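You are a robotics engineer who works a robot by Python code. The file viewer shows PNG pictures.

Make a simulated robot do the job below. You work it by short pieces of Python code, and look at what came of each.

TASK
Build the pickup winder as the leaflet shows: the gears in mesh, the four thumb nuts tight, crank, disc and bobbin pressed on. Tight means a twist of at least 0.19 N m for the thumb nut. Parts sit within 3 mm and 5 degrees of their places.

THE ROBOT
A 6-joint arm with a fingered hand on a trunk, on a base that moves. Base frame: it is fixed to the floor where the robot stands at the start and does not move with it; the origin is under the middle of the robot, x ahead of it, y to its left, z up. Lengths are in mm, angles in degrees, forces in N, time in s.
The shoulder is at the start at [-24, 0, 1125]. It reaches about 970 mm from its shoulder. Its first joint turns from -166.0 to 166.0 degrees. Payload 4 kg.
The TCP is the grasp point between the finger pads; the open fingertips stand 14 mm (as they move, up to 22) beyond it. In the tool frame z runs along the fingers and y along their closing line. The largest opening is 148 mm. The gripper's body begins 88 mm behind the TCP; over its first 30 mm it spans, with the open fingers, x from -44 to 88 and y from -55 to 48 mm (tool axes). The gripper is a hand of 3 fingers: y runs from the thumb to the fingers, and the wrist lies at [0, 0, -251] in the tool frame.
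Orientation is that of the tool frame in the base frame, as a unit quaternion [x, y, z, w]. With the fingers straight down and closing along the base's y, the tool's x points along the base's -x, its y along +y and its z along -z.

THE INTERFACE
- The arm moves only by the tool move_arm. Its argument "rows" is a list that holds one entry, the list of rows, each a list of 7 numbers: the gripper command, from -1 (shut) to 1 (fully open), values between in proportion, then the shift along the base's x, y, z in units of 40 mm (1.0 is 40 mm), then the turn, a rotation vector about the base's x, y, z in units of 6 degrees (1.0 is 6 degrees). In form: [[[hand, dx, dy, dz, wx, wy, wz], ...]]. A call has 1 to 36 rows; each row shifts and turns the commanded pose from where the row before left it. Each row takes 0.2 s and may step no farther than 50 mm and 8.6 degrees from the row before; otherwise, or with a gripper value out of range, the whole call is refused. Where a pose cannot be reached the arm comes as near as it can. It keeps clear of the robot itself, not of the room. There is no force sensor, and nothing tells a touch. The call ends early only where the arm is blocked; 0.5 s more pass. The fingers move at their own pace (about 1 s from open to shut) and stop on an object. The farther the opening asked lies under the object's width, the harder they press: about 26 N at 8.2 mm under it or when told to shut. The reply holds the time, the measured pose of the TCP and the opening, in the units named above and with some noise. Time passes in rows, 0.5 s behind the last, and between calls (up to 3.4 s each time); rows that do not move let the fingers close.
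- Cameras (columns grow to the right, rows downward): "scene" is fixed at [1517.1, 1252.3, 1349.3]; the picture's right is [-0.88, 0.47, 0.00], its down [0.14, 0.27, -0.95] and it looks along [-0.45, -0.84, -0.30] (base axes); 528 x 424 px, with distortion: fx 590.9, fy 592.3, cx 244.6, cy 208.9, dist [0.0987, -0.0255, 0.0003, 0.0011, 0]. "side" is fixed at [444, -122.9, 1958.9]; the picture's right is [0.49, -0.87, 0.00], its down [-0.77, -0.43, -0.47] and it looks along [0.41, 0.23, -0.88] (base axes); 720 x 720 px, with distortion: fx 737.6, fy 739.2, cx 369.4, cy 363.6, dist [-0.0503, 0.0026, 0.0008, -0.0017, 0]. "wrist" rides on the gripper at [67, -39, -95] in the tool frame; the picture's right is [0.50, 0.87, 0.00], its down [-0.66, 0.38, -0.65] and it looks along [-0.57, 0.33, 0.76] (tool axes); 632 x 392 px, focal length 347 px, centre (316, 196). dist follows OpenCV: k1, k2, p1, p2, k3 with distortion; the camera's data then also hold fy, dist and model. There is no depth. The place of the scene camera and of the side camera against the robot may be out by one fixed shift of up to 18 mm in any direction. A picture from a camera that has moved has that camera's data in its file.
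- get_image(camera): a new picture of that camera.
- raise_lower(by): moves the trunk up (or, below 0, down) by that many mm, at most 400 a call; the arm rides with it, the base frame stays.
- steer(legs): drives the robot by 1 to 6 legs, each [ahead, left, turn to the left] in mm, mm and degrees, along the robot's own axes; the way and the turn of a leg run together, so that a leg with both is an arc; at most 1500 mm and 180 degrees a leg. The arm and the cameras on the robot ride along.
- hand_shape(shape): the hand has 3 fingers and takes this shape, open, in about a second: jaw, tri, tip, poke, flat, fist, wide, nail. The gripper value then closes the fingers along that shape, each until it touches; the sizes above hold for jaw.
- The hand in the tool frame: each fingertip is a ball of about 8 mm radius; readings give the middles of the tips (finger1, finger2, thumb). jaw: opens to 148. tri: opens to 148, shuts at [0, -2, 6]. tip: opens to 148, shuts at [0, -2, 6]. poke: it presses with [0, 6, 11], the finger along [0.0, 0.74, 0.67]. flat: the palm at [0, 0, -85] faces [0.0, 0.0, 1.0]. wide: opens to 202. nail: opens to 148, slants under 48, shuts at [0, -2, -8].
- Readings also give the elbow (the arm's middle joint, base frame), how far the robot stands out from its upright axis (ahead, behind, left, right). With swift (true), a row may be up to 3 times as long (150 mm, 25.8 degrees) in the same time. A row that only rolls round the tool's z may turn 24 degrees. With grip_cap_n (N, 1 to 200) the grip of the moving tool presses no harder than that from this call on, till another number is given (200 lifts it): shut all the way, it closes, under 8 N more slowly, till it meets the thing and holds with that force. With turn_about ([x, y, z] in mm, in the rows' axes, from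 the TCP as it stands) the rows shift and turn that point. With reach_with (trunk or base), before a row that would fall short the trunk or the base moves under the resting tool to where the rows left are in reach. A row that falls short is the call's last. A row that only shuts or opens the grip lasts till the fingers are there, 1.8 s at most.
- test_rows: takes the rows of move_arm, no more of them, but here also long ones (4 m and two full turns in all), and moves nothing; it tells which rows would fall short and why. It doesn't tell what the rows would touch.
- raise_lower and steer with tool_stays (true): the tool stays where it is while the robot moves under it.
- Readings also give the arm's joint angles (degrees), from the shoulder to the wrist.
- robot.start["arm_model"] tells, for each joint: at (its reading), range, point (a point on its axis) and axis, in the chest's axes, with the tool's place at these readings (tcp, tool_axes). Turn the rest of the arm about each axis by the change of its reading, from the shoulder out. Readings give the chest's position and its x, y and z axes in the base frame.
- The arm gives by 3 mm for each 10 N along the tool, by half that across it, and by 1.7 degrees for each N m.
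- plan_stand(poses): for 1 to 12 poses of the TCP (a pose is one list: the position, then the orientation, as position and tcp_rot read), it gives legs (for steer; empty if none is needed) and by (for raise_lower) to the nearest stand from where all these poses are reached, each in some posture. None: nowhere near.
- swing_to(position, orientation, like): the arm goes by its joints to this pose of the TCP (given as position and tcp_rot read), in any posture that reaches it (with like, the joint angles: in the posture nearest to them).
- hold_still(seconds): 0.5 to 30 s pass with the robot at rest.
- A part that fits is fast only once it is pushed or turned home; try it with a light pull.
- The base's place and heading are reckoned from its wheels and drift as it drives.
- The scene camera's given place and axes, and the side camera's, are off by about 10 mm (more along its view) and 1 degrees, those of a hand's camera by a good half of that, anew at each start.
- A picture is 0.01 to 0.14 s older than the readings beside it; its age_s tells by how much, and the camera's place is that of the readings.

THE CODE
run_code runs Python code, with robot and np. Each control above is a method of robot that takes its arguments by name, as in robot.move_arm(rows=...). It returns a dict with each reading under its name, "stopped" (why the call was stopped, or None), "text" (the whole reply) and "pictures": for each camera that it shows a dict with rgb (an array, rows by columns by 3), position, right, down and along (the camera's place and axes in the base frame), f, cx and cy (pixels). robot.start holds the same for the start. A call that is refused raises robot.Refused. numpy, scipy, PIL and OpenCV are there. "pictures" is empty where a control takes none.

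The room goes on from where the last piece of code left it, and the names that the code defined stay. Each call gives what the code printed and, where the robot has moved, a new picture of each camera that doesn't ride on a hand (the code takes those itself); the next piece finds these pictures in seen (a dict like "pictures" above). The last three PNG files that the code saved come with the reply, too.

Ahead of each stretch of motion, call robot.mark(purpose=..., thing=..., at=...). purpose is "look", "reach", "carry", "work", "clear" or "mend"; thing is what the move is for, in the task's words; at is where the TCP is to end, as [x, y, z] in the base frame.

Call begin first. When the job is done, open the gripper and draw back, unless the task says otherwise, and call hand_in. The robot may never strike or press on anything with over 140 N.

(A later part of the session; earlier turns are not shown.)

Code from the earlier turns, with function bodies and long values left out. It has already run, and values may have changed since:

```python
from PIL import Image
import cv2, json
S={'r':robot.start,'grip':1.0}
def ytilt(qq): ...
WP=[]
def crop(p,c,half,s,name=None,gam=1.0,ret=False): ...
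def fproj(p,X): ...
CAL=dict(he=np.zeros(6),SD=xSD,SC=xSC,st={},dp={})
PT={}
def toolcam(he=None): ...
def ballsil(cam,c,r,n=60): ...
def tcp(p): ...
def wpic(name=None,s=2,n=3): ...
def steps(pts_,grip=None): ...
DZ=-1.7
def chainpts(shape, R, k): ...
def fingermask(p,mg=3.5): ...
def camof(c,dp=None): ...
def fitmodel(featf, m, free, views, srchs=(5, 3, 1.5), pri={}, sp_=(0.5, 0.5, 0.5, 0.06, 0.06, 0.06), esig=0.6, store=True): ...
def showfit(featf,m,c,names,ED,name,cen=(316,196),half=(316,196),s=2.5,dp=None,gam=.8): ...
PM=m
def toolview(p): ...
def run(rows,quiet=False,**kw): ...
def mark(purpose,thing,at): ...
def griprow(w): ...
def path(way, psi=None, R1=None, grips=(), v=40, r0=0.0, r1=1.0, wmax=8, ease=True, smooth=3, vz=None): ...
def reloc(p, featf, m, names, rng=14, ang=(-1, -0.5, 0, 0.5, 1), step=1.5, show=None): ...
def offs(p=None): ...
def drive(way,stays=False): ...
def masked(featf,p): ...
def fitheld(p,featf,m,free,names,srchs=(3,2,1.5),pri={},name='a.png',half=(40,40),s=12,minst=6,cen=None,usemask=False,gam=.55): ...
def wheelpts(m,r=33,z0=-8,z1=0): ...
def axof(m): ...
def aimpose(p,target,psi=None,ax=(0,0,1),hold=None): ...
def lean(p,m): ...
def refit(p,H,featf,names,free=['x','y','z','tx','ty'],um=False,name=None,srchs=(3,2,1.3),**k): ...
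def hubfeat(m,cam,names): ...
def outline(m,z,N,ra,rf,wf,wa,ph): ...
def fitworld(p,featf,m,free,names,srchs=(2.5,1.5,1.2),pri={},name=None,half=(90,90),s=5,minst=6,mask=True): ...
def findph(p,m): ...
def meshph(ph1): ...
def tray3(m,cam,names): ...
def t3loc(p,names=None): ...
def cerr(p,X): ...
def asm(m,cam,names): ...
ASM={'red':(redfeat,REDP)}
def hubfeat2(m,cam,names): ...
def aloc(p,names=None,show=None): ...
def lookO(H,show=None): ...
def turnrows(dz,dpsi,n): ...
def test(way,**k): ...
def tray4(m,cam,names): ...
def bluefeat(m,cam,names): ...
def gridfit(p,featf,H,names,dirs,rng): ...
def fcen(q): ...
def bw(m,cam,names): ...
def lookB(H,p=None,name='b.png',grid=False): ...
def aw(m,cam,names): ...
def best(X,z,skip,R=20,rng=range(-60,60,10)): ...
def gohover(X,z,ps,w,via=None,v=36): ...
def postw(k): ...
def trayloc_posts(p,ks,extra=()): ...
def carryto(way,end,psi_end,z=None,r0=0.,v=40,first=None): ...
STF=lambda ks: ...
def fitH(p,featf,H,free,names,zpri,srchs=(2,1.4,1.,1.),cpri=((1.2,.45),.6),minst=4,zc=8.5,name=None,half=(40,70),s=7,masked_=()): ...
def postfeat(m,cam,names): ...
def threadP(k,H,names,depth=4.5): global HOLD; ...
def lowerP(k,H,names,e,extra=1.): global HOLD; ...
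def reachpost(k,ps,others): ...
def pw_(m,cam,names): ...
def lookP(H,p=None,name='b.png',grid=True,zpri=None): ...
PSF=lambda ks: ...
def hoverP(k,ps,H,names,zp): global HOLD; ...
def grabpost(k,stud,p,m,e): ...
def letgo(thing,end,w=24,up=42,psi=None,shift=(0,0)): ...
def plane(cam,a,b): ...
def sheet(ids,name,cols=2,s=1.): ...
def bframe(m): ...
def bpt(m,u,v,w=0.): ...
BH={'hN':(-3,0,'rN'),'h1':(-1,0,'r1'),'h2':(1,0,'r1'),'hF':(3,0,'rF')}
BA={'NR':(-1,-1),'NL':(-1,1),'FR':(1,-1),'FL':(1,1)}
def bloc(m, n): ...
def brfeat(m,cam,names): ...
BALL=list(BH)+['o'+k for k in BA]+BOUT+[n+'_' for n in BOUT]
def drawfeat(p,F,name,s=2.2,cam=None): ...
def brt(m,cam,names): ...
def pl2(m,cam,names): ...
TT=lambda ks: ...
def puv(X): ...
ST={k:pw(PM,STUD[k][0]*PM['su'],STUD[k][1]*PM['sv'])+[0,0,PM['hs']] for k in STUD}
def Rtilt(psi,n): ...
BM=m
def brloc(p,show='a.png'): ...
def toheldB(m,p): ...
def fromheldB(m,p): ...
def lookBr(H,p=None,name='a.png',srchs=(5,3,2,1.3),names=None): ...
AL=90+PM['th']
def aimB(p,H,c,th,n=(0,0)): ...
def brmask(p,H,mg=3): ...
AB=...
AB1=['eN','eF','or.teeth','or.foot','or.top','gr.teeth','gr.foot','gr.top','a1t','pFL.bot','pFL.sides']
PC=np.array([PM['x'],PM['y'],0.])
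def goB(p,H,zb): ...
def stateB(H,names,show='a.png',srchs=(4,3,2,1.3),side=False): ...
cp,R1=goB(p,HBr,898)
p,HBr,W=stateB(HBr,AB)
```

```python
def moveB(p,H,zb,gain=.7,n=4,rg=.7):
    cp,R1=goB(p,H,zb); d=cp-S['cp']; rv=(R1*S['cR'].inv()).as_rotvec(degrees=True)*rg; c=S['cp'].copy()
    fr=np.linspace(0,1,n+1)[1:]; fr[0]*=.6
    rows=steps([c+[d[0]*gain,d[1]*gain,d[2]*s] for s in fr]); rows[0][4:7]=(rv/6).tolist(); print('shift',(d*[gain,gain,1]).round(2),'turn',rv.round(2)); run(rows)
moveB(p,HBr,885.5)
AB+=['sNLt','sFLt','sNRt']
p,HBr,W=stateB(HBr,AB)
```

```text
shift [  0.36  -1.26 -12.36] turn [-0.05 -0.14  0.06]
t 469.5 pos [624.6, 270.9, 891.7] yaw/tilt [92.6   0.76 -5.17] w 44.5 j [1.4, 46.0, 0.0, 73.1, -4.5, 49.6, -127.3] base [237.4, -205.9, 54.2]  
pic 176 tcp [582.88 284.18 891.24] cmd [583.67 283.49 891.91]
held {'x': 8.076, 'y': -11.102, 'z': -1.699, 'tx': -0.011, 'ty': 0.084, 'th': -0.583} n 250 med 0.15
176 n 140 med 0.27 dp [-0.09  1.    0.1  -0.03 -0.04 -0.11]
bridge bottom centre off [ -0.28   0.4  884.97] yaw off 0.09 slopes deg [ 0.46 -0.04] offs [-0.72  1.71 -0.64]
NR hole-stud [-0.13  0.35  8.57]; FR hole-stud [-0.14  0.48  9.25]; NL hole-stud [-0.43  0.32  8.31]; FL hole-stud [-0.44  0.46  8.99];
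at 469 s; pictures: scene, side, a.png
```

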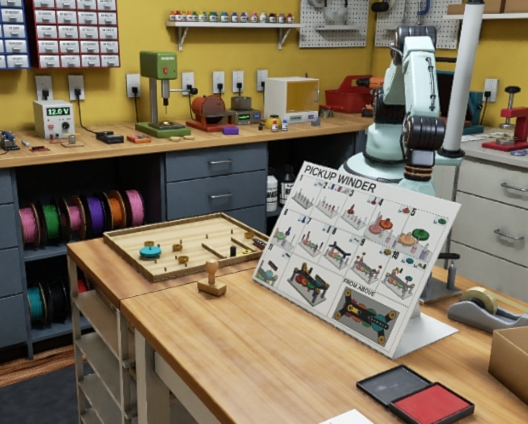

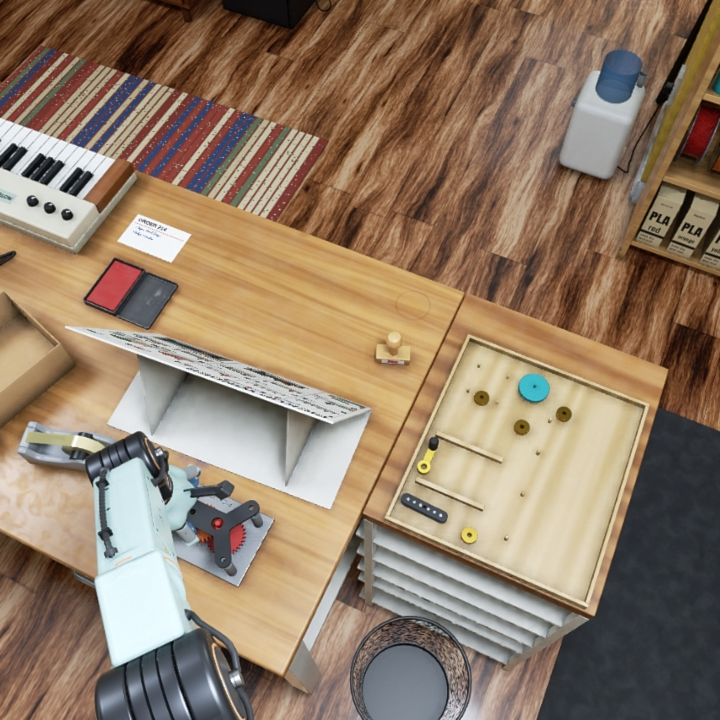

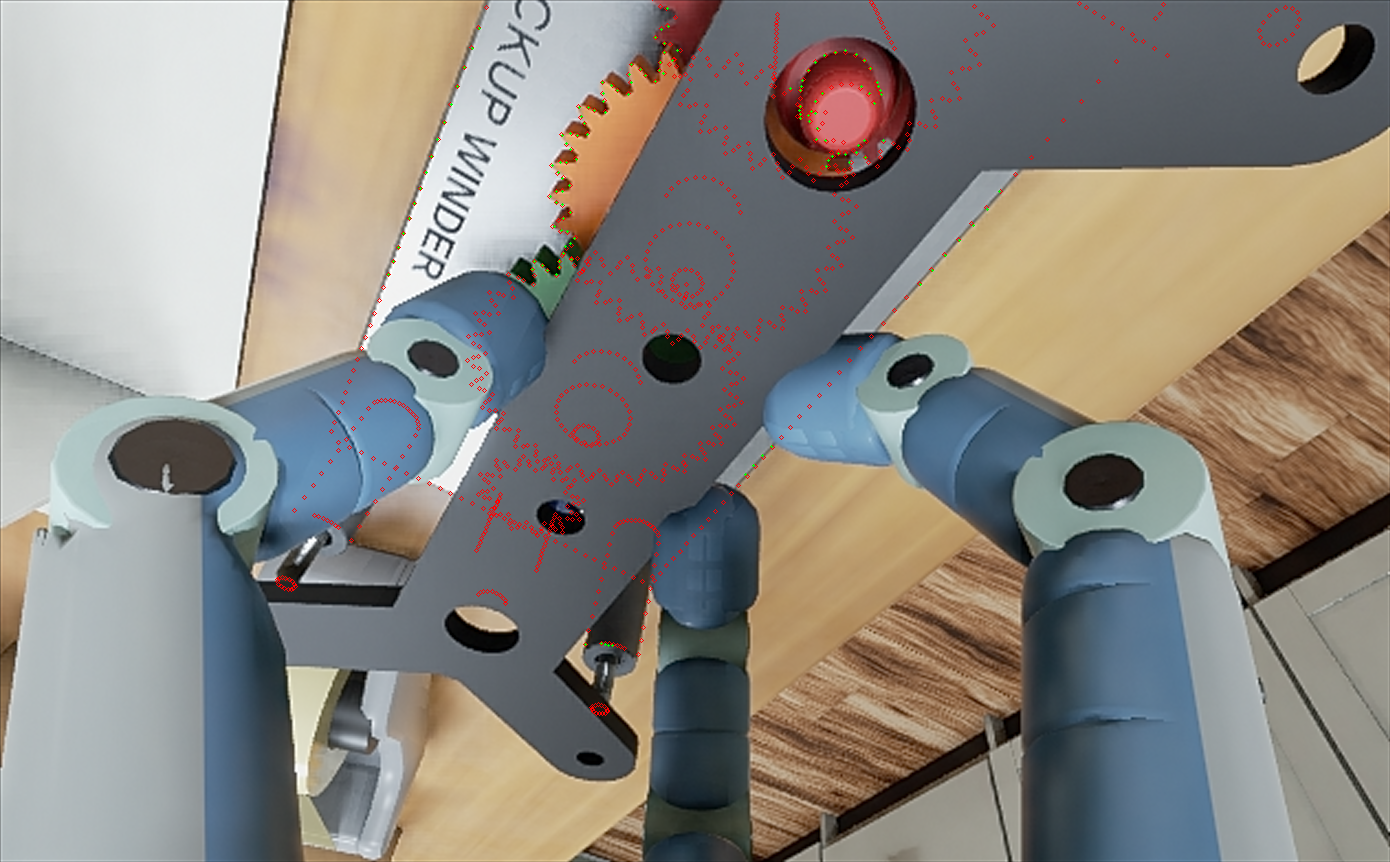

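```python
moveB(p,HBr,878.6,gain=.6,n=3,rg=.5)
p,HBr,W=stateB(HBr,AB)
```

```text
shift [ 0.19 -0.23 -6.3 ] turn [ 0.02  0.23 -0.04]
t 470.3 pos [624.4, 268.7, 885.0] yaw/tilt [92.6   0.76 -5.17] w 44.5 j [1.4, 46.4, 0.0, 73.6, -4.5, 48.7, -127.3] base [237.4, -205.9, 54.2]  
pic 177 tcp [582.35 282.87 885.04] cmd [583.87 283.26 885.61]
held {'x': 8.065, 'y': -11.097, 'z': -1.694, 'tx': -0.011, 'ty': 0.084, 'th': -0.575} n 249 med 0.14
177 n 139 med 0.24 dp [ 0.24  0.82 -0.56 -0.02 -0.06 -0.11]
bridge bottom centre off [ -0.46  -1.07 878.13] yaw off 0.12 slopes deg [ 0.46 -0.09] offs [-1.08  0.49 -1.19]
NR hole-stud [-0.26 -1.14  1.81]; FR hole-stud [-0.28 -0.97  2.48]; NL hole-stud [-0.65 -1.18  1.39]; FL hole-stud [-0.67 -1.    2.06];
at 470 s; pictures: scene, side, a.png
```

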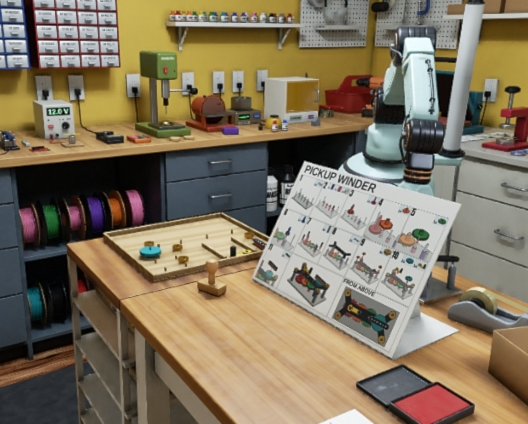

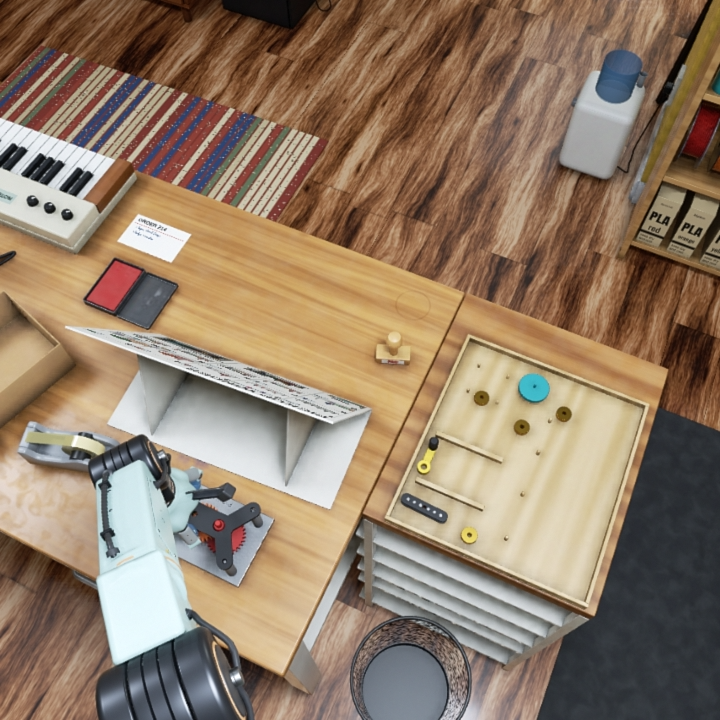

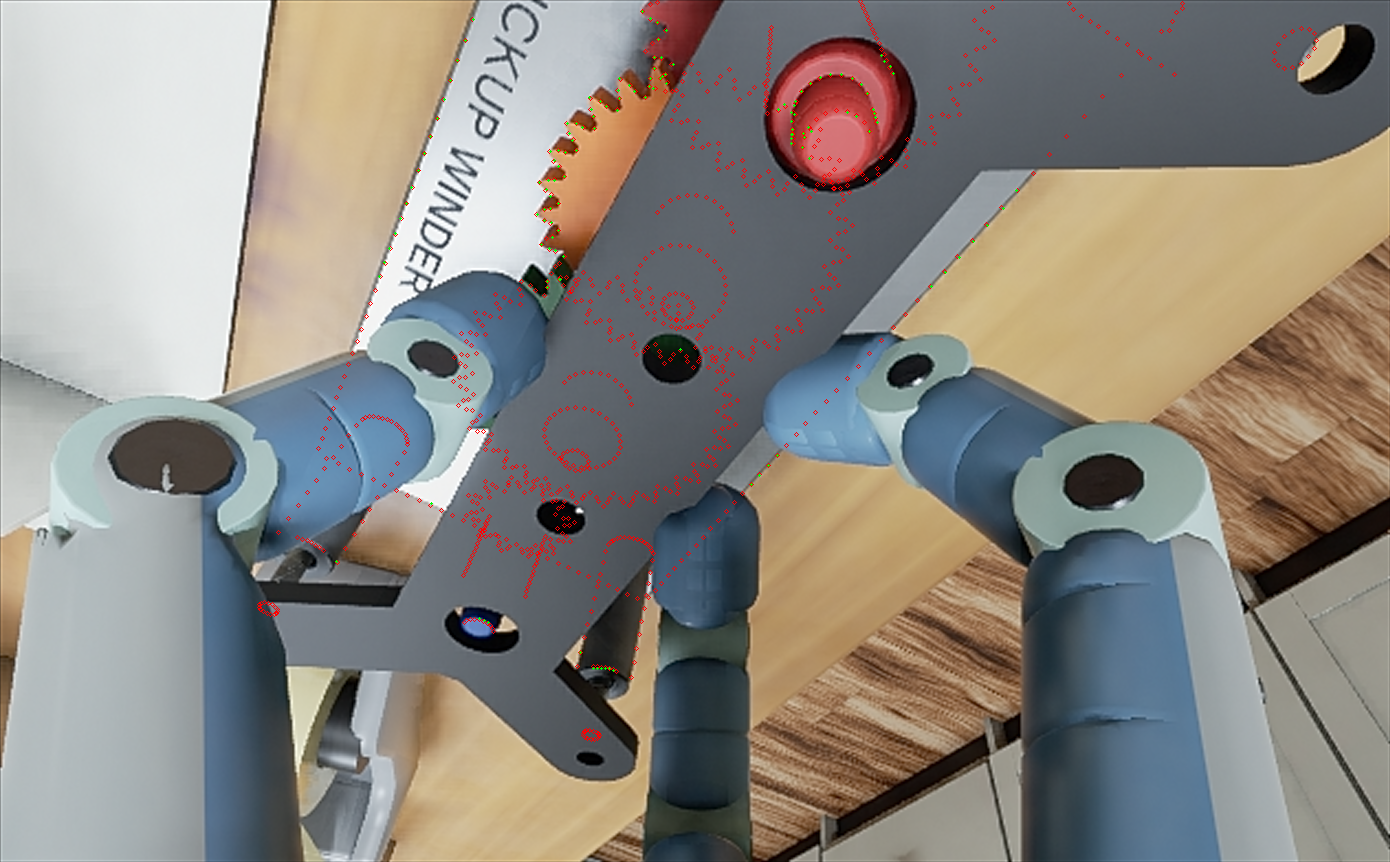

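```python
c=S['cp'].copy(); d=np.array([.3,.6,0])
rows=steps([c+d+[0,0,-z] for z in(.2,1.4,2.8,4.2,5.2)]); rows[0][5]=.2/6; rows[0][6]=-.08/6
run(rows)
p,HBr,W=stateB(HBr,AB)
```

```text
t 471.5 pos [625.0, 270.0, 880.1] yaw/tilt [92.68  1.   -4.75] w 44.3 j [1.7, 47.1, 0.0, 73.0, -3.8, 48.7, -128.0] base [237.3, -205.9, 54.2]  
pic 178 tcp [583.71 283.61 880.01] cmd [584.17 283.86 880.41]
held {'x': 8.102, 'y': -11.019, 'z': -1.842, 'tx': -0.029, 'ty': 0.076, 'th': -0.751} n 234 med 0.19
178 n 129 med 0.28 dp [ 0.61  0.74  0.05 -0.04 -0.05 -0.1 ]
bridge bottom centre off [  1.19  -0.46 873.49] yaw off -0.13 slopes deg [ 0.54 -0.83] offs [ 0.34  0.54 -0.43]
NR hole-stud [ 0.95 -0.37 -1.58]; FR hole-stud [ 0.96 -0.56 -0.87]; NL hole-stud [ 1.41 -0.36 -4.53]; FL hole-stud [ 1.42 -0.55 -3.82];
at 472 s; pictures: scene, side, a.png
```

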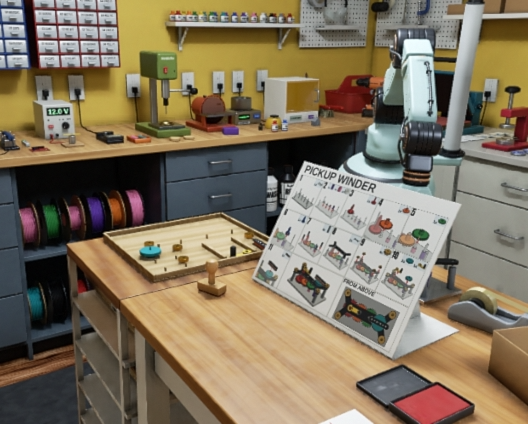

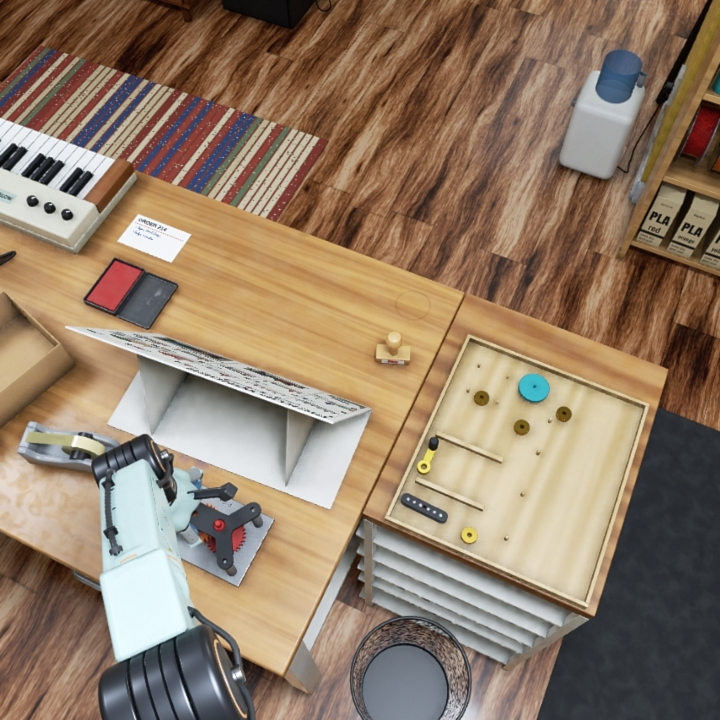

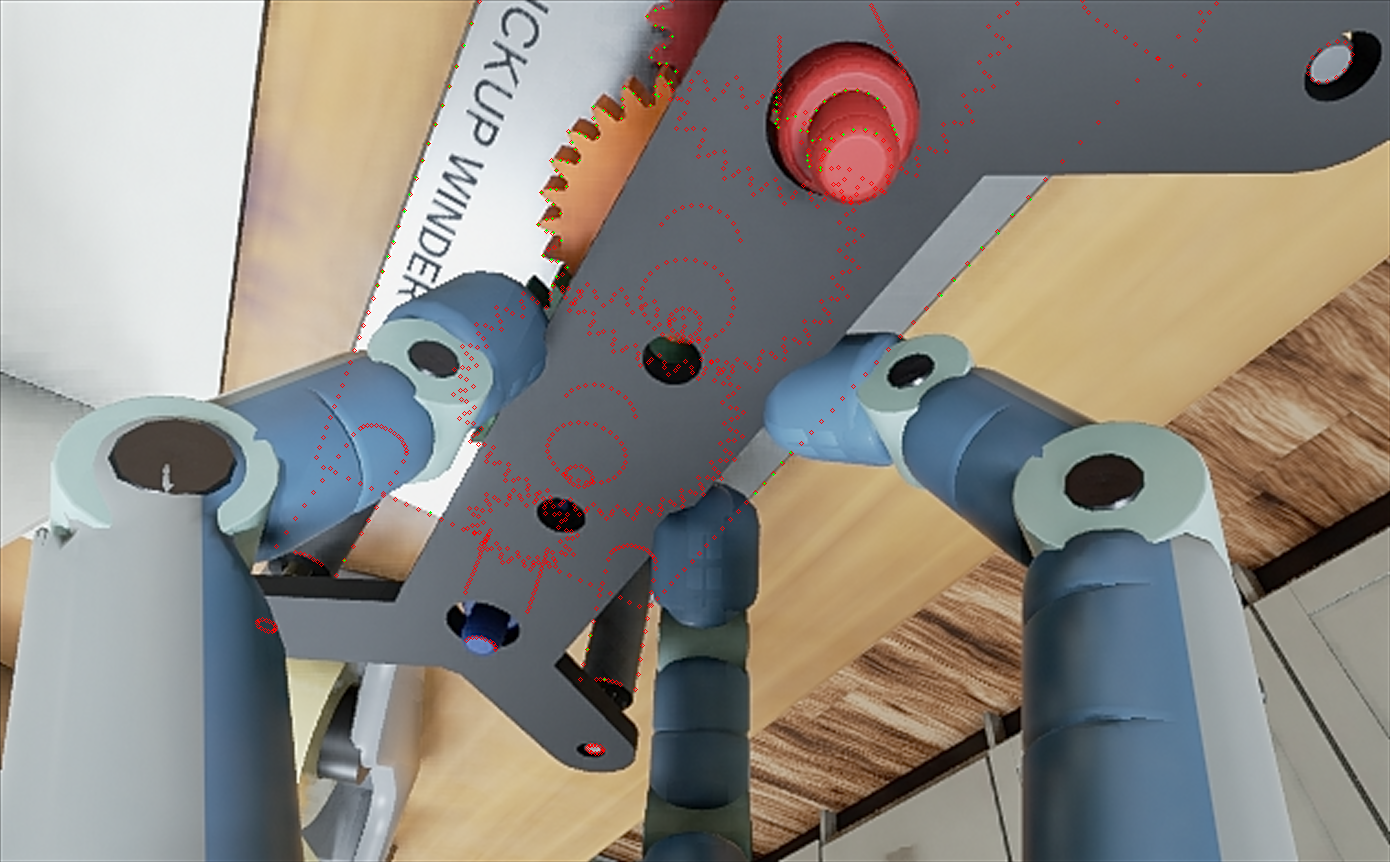

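```python
c=S['cp'].copy(); d=np.array([-.75,.2,0])
run(steps([c+d+[0,0,-z] for z in(0,1.0,2.2)]))
p,HBr,W=stateB(HBr,AB)
```

```text
t 472.3 pos [625.7, 270.7, 878.6] yaw/tilt [92.68  1.24 -4.67] w 44.3 j [1.6, 47.2, 0.0, 73.0, -3.8, 48.5, -127.8] base [237.4, -205.9, 54.2]  
pic 179 tcp [583.37 284.57 878.64] cmd [583.42 284.06 878.21]
held {'x': 8.076, 'y': -11.043, 'z': -1.821, 'tx': -0.022, 'ty': 0.075, 'th': -0.637} n 236 med 0.16
179 n 118 med 0.24 dp [-0.13  0.39 -0.68 -0.01 -0.08 -0.07]
bridge bottom centre off [  0.15   0.18 871.45] yaw off 0.04 slopes deg [ 0.58 -0.28] offs [ 0.03  0.94 -0.31]
NR hole-stud [ 0.24  0.15 -4.59]; FR hole-stud [ 0.23  0.22 -3.77]; NL hole-stud [ 0.08  0.13 -5.72]; FL hole-stud [ 0.07  0.2  -4.89];
at 472 s; pictures: scene, side, a.png
```

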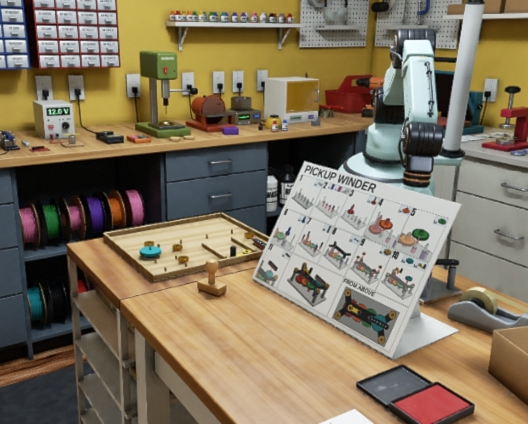

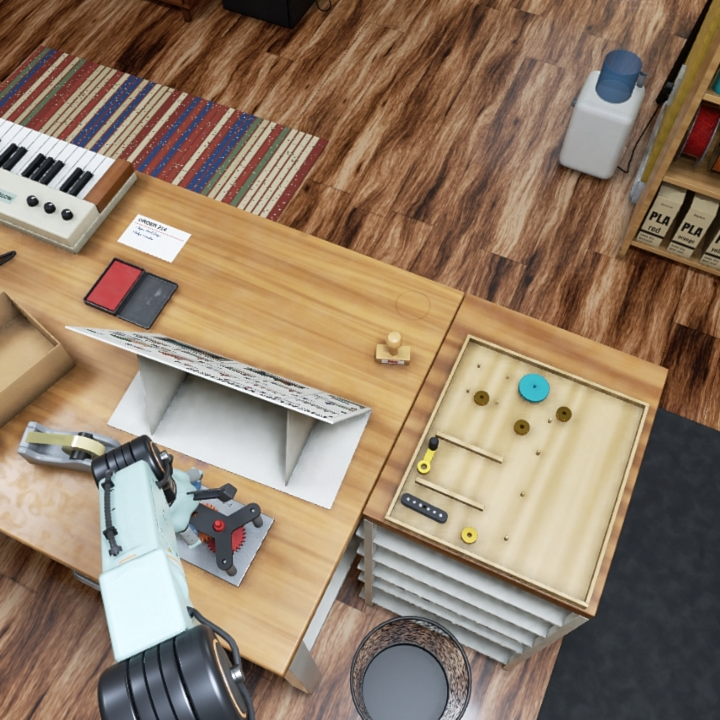

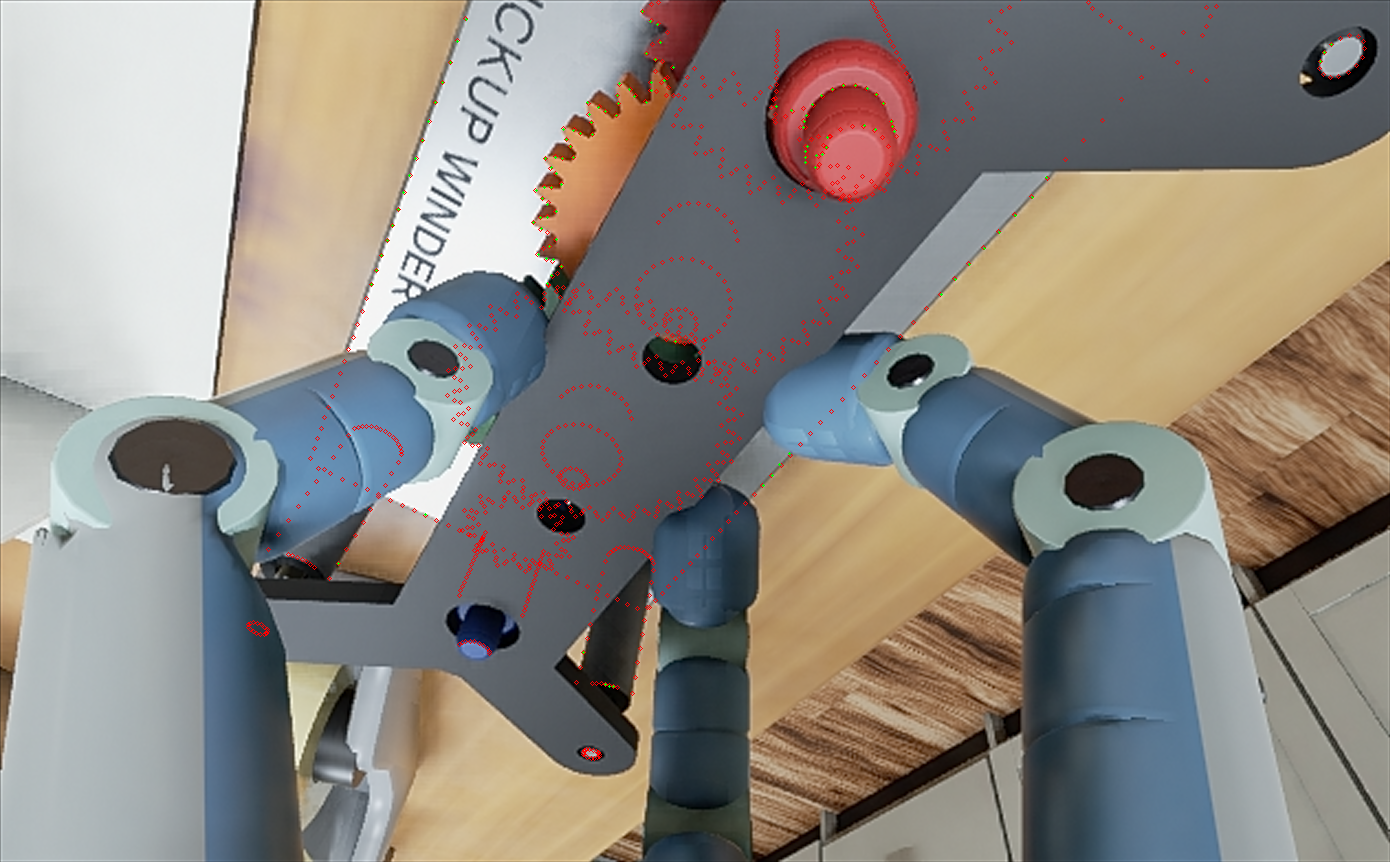

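```python
c=S['cp'].copy()
rows=steps([c+[0,0,-z] for z in(1.5,3.5,5.5,7.5,9.3,10.6)]); rows[1][5]=.3/6; rows[1][4]=.15/6
run(rows)
p,HBr,W=stateB(HBr,AB)
```

```text
t 473.7 pos [624.1, 270.5, 869.1] yaw/tilt [92.68  1.24 -4.67] w 44.3 j [1.6, 48.0, 0.0, 73.1, -3.9, 47.5, -127.7] base [237.4, -205.9, 54.2]  
pic 180 tcp [582.79 284.35 869.6 ] cmd [583.42 284.06 867.61]
held {'x': 8.06, 'y': -11.135, 'z': -1.531, 'tx': -0.009, 'ty': 0.073, 'th': -0.765} n 225 med 0.15
180 n 110 med 0.28 dp [ 0.34  0.4  -0.18 -0.03 -0.02 -0.  ]
bridge bottom centre off [ -0.08  -0.01 863.21] yaw off 0.05 slopes deg [0.58 0.46] offs [-0.26  0.68  1.76]
NR hole-stud [  0.    -0.03 -14.13]; FR hole-stud [ -0.01   0.03 -13.22]; NL hole-stud [ -0.15  -0.05 -12.74]; FL hole-stud [ -0.16   0.01 -11.82];
at 474 s; pictures: scene, side, a.png
```

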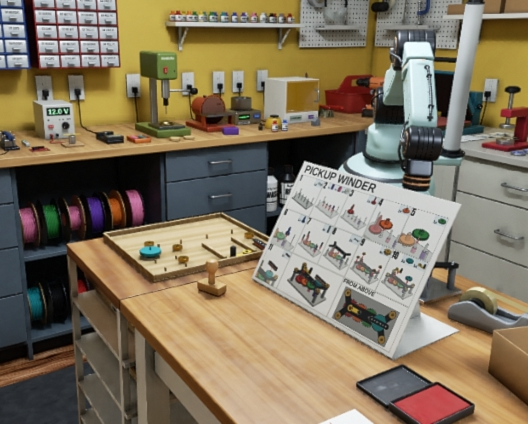

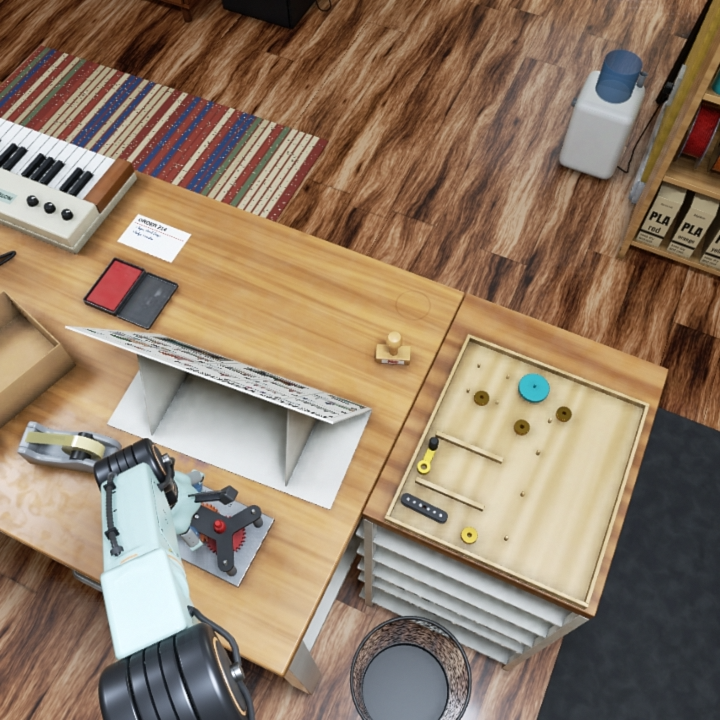

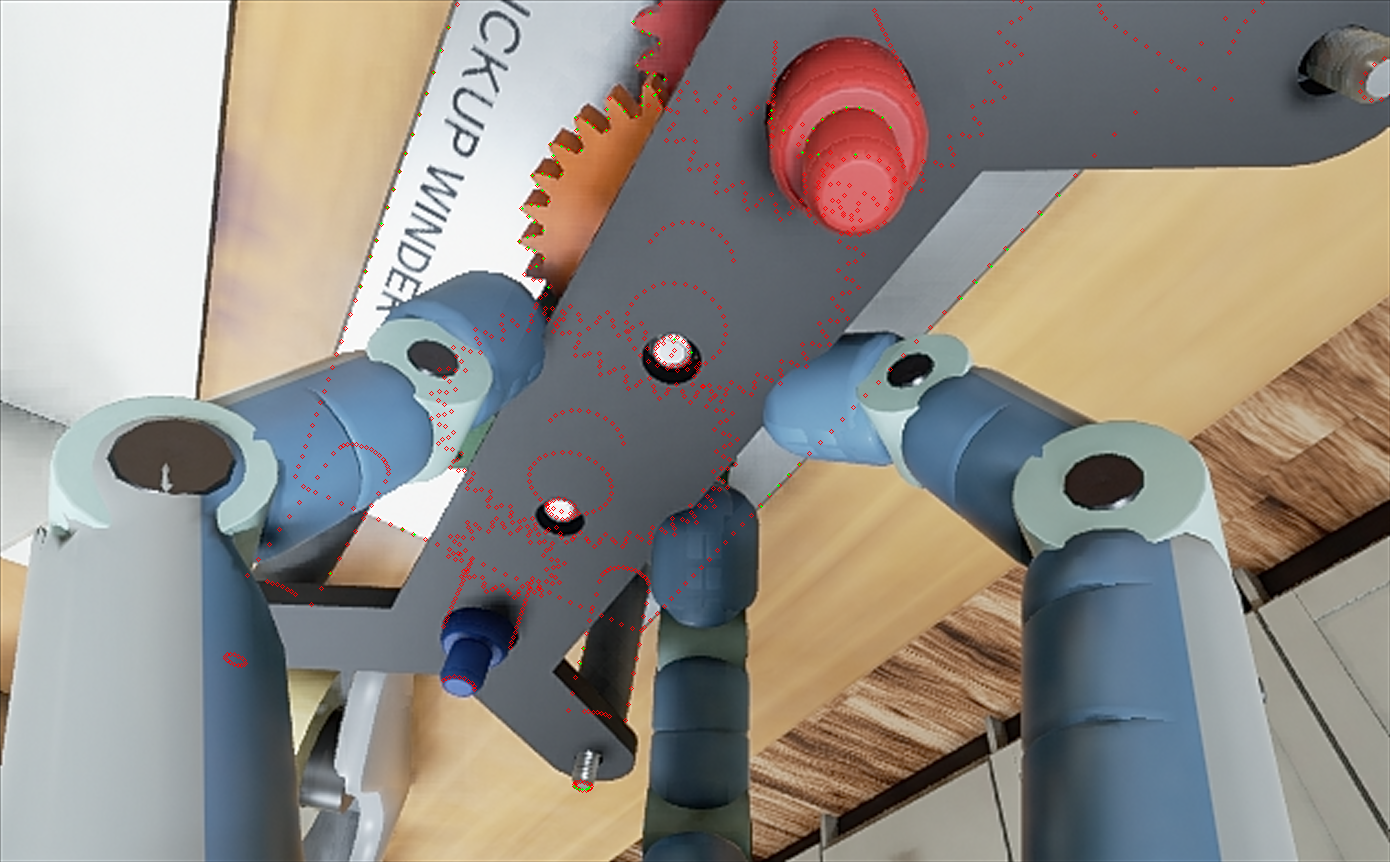

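```python
c=S['cp'].copy()
rows=steps([c+[0,0,-z] for z in(1.,2.)]); rows[0][4]=-.3/6; rows[0][5]=.3/6
run(rows)
p,HBr,W=stateB(HBr,AB)
```

```text
t 474.3 pos [625.5, 271.5, 867.2] yaw/tilt [92.51  0.9  -4.19] w 43.5 j [1.7, 48.7, 0.0, 72.1, -3.3, 48.4, -128.2] base [237.3, -205.9, 54.2]  
pic 181 tcp [582.72 285.66 866.84] cmd [583.42 284.06 865.61]
held {'x': 7.688, 'y': -10.95, 'z': -0.928, 'tx': -0.014, 'ty': 0.071, 'th': -0.693} n 221 med 0.16
181 n 115 med 0.29 dp [ 0.77 -0.4   0.71  0.   -0.02 -0.  ]
bridge bottom centre off [  0.08   0.11 861.84] yaw off 0.00 slopes deg [ 0.19 -0.01] offs [0.12 1.26 1.93]
NR hole-stud [  0.09   0.1  -14.44]; FR hole-stud [  0.09   0.11 -14.16]; NL hole-stud [  0.07   0.1  -14.53]; FL hole-stud [  0.07   0.11 -14.26];
at 474 s; pictures: scene, side, a.png
```

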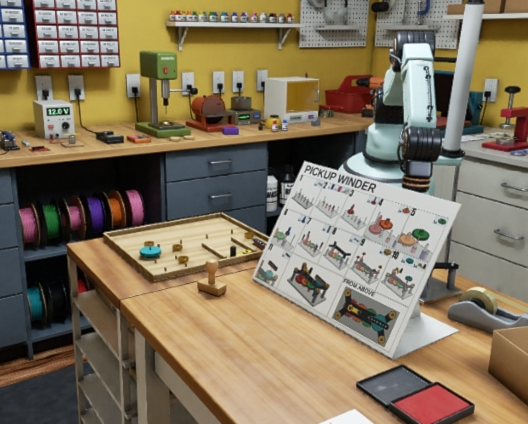

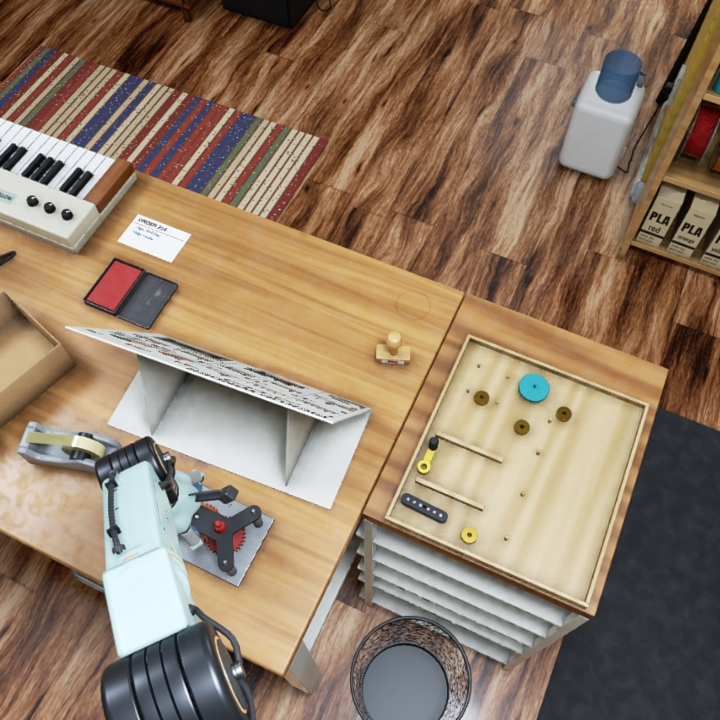

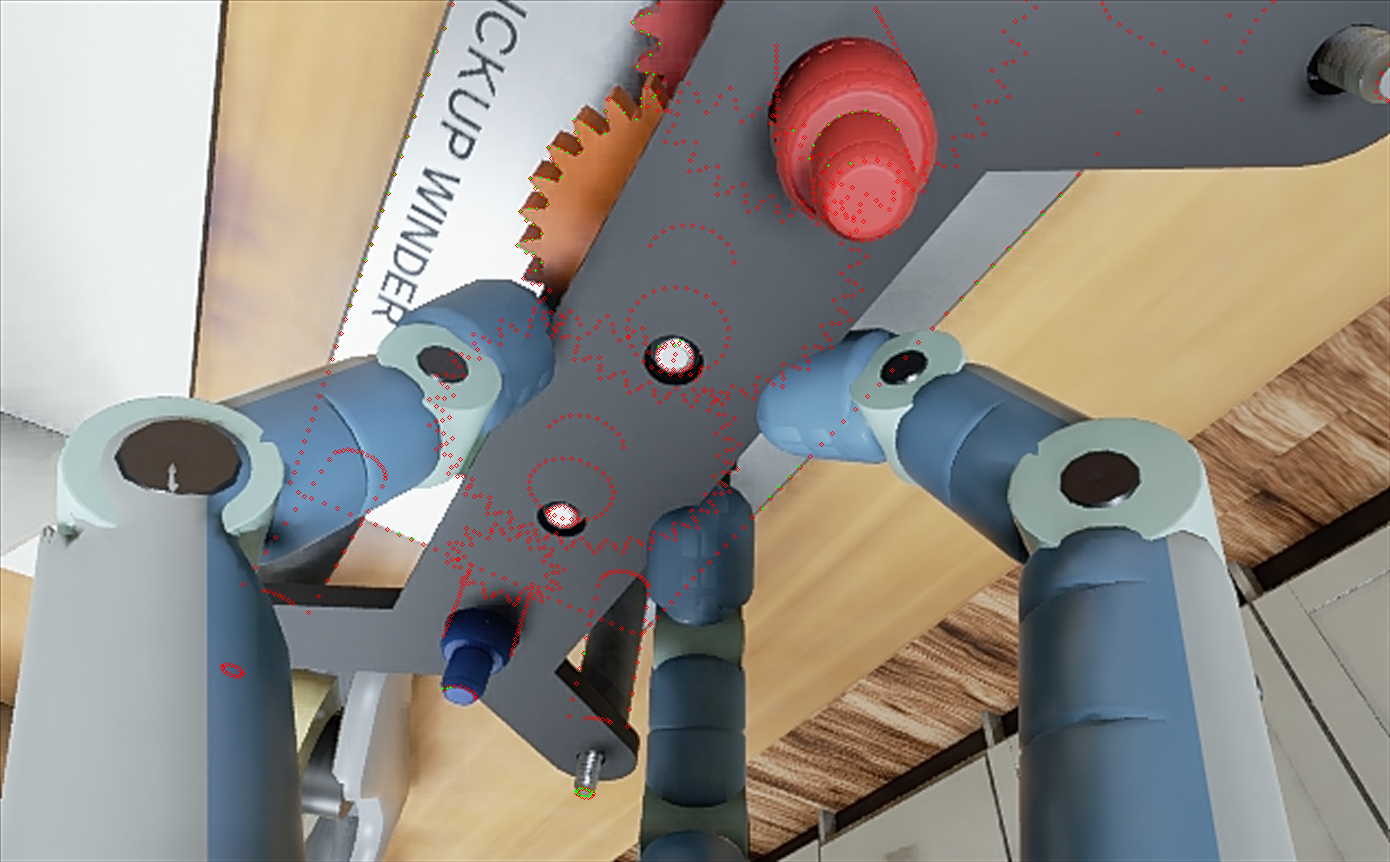

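```python
mark('clear','bridge',[600,200,935])
run(griprow(74)); p1=wpic('a.png')
c=S['cp'].copy(); run(path([c+[0,0,25],c+[0,0,48],[600,215,938]],psi=60,v=26,r0=.45,grips=[(.55,44)]))
p=wpic('b.png')
```

```text
t 475.5 pos [626.0, 271.4, 866.0] yaw/tilt [92.51  0.9  -4.03] w 73.6 j [1.7, 48.9, 0.0, 72.1, -3.2, 48.3, -128.3] base [237.4, -205.9, 54.2]  
pic 182 tcp [582.74 286.18 864.54] cmd [583.42 284.06 865.61]
t 477.9 pos [637.0, 201.2, 936.7] yaw/tilt [57.39  0.3   0.17] w 44.7 j [8.2, 38.2, 0.0, 80.3, 1.7, 53.9, -102.5] base [237.4, -205.9, 54.2]  
pic 183 tcp [598.34 216.5  936.02] cmd [600. 215. 938.]
at 478 s; pictures: scene, side, a.png, b.png
```

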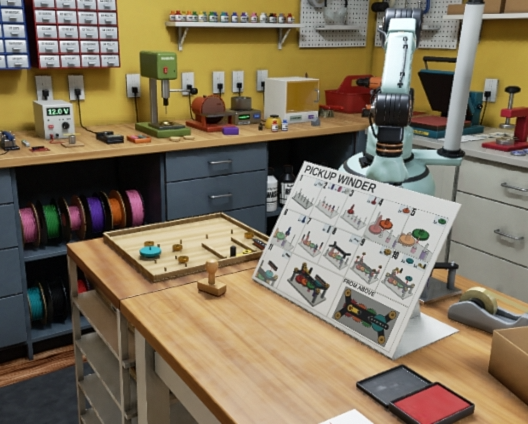

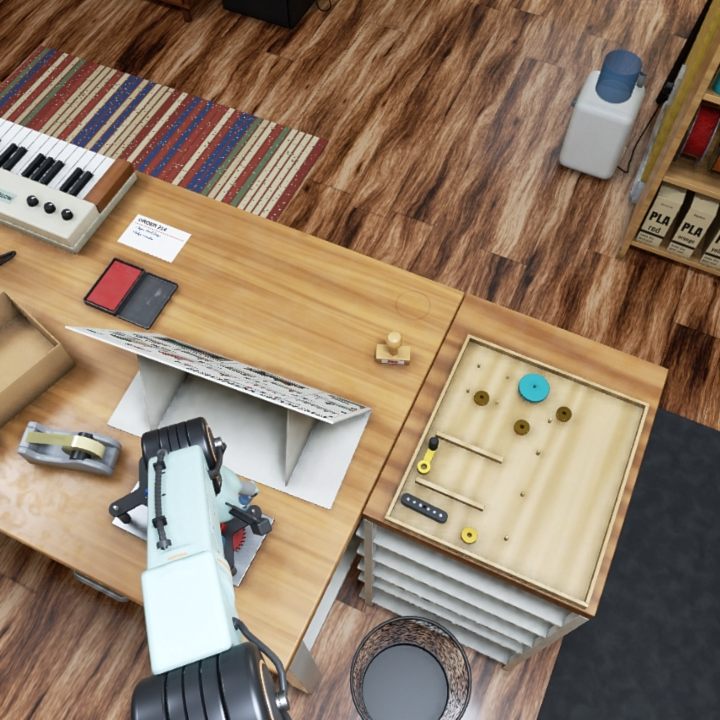

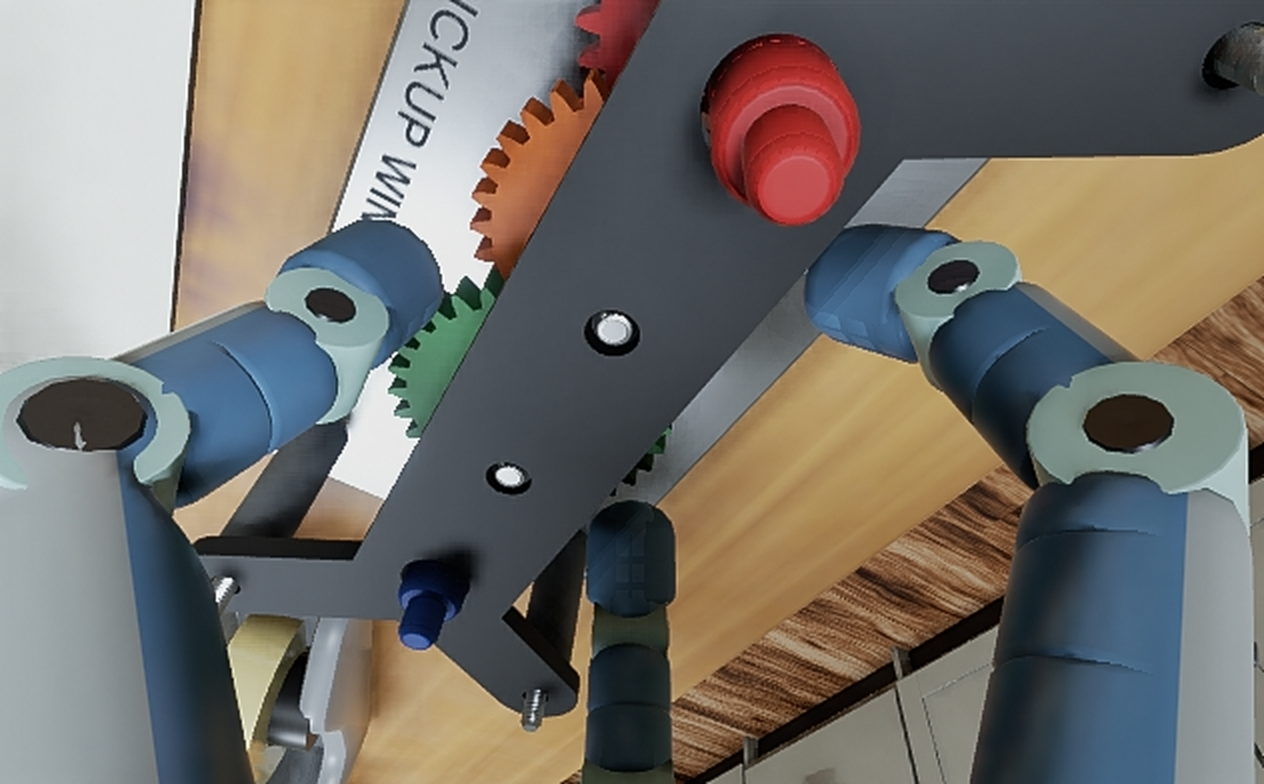

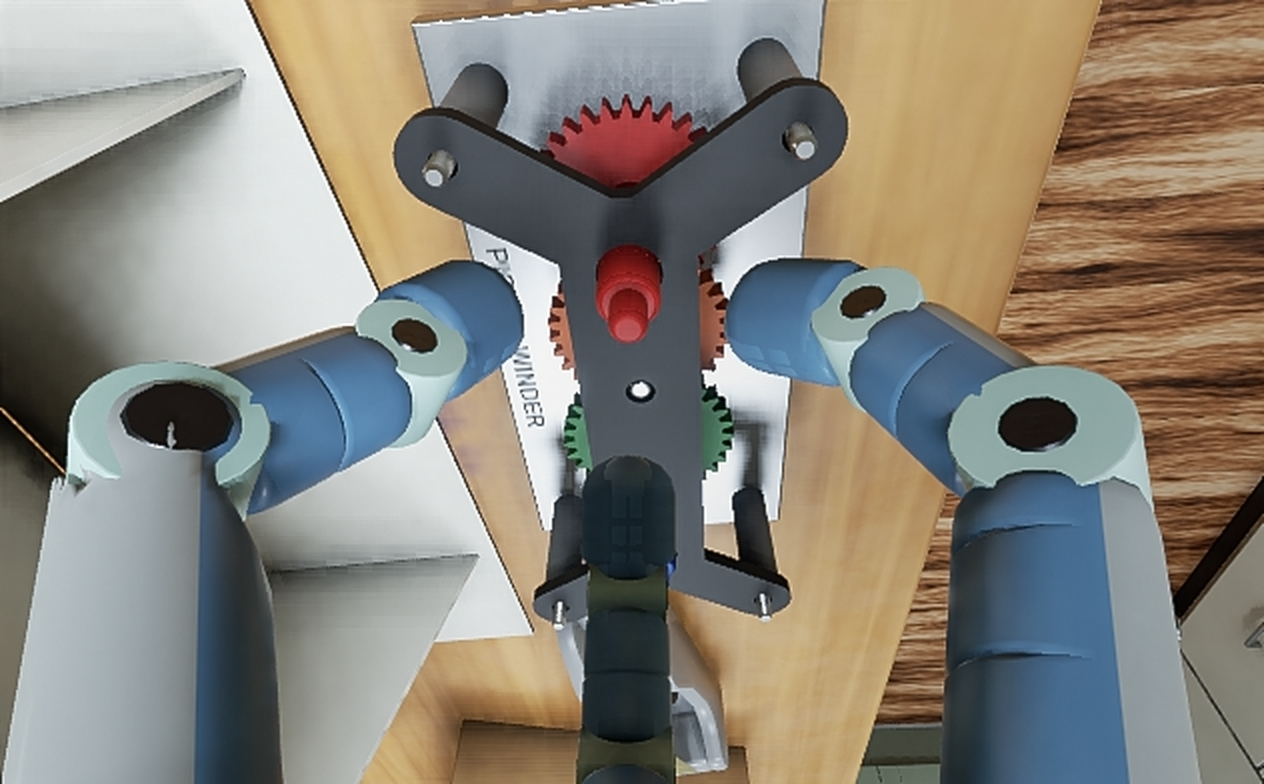

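```python
BP=dict(BM,x=PM['x'],y=PM['y'],z=867.2,tx=0.,ty=0.,th=AL,held=2)
def asmB(m,cam,names):
    F={}
    for n in names:
        if n.startswith('b/'):
            for k,v in brfeat(m if 'ju' in m else BP,cam,[n[2:]]).items(): F[n]=v
        else: F.update(asm({},cam,[n]))
    return F
BB_=['b/'+n for n in BALL if n[0] not in 'oh' or n in('h1','h2')]
TOP=['red.pinfoot','red.top','red.topfar','red.pin','a1t','a2t']+['s'+k+'t' for k in ST]
V={182:BB_+['eN','eF']+TOP+['bl.top'],183:BB_+['eN','eF','eR','eL','pNR.bot','pFR.bot','pNL.bot','pFL.bot']+TOP}
m,ED,dps=fitmodel(asmB,BP,['x','y','z','tx','ty','th','su','sv','hu','w','ju'],V,srchs=(3,2,1.3),pri={'tx':.02,'ty':.02,'su':.5,'sv':.3,'hu':.2,'w':.2},sp_=(1.2,1.2,.8,.07,.07,.15)); print({k:round(float(v),3) for k,v in m.items()}); BP=m
showfit(asmB,BP,183,V[183],ED[183],'a.png',s=2.2)
def overlay(q,name,rads=(8.5,)):
    tc=toolcam(); s=2.2; im=np.array(Image.fromarray(q['rgb']).resize((int(632*s),int(392*s)),Image.LANCZOS)); ft=np.array(q['r']['fingertips'])
    for k,az in enumerate((30,150,-90)):
        R=np.hypot(*ft[k,:2]); sp=chainpts('nail' if ft[k,2]<-2 else 'jaw',R,k); a=np.radians(az)
        for j,(r_,z,rad) in enumerate(sp[:8]):
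            c=np.array([r_*np.cos(a),r_*np.sin(a),z]); u=(fproj(tc,ballsil(tc,c,rad,40))+.5)*s-.5; cv2.polylines(im,[u.astype(np.int32)],True,(255,0,255) if j!=3 else (255,255,0),1)
        print(k,sp[:8].round(1).tolist())
    Image.fromarray(im).save(name)
overlay(WP[16],'b.png'); print('DZ',DZ)
mosaic_=[crop(WP[i],fproj(camof(i),PT[k]-[0,0,5]),(45,40),7,gam=.7,ret=True)[0] for i,k in((160,'nut4'),(170,'nut2'),(127,'nut2'),(128,'nut4'))]
Image.fromarray(np.vstack([np.hstack(mosaic_[:2]),np.hstack(mosaic_[2:])])).save('c.png')
```

```text
182 n 320 med 0.23 dp [ 0.7  -0.4   0.31  0.08 -0.06 -0.  ]
183 n 502 med 0.18 dp [ 0.14  0.6   0.85 -0.06  0.04  0.01]
{'x': 593.901, 'y': 294.289, 'z': 866.964, 'tx': 0.001, 'ty': 0.001, 'th': 94.506, 'hu': 20.996, 'su': 97.389, 'sv': 42.867, 'ju': 69.508, 'w': 19.029, 'aw': 11.88, 't': 5.693, 'rN': 9.162, 'rF': 8.105, 'r1': 4.504, 'rh': 3.531, 'held': 2.0}
0 [[23.1, 4.0, 10.0], [27.0, 0.1, 10.0], [31.1, -4.3, 10.0], [36.4, -10.3, 10.0], [39.8, -18.1, 10.0], [43.1, -25.9, 10.0], [46.4, -33.6, 10.0], [49.7, -41.4, 12.5]]
1 [[22.5, 4.0, 10.0], [26.4, 0.1, 10.0], [30.6, -4.2, 10.0], [35.9, -10.3, 10.0], [39.2, -18.0, 10.0], [42.6, -25.8, 10.0], [45.9, -33.6, 10.0], [49.3, -41.3, 12.5]]
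2 [[21.2, 3.1, 10.0], [23.8, -1.7, 10.0], [26.5, -7.1, 10.0], [29.9, -14.5, 10.0], [34.9, -21.2, 10.0], [40.0, -28.0, 10.0], [45.1, -34.8, 10.0], [50.1, -41.5, 12.5]]
DZ -1.7
at 478 s; pictures: a.png, b.png, c.png
```

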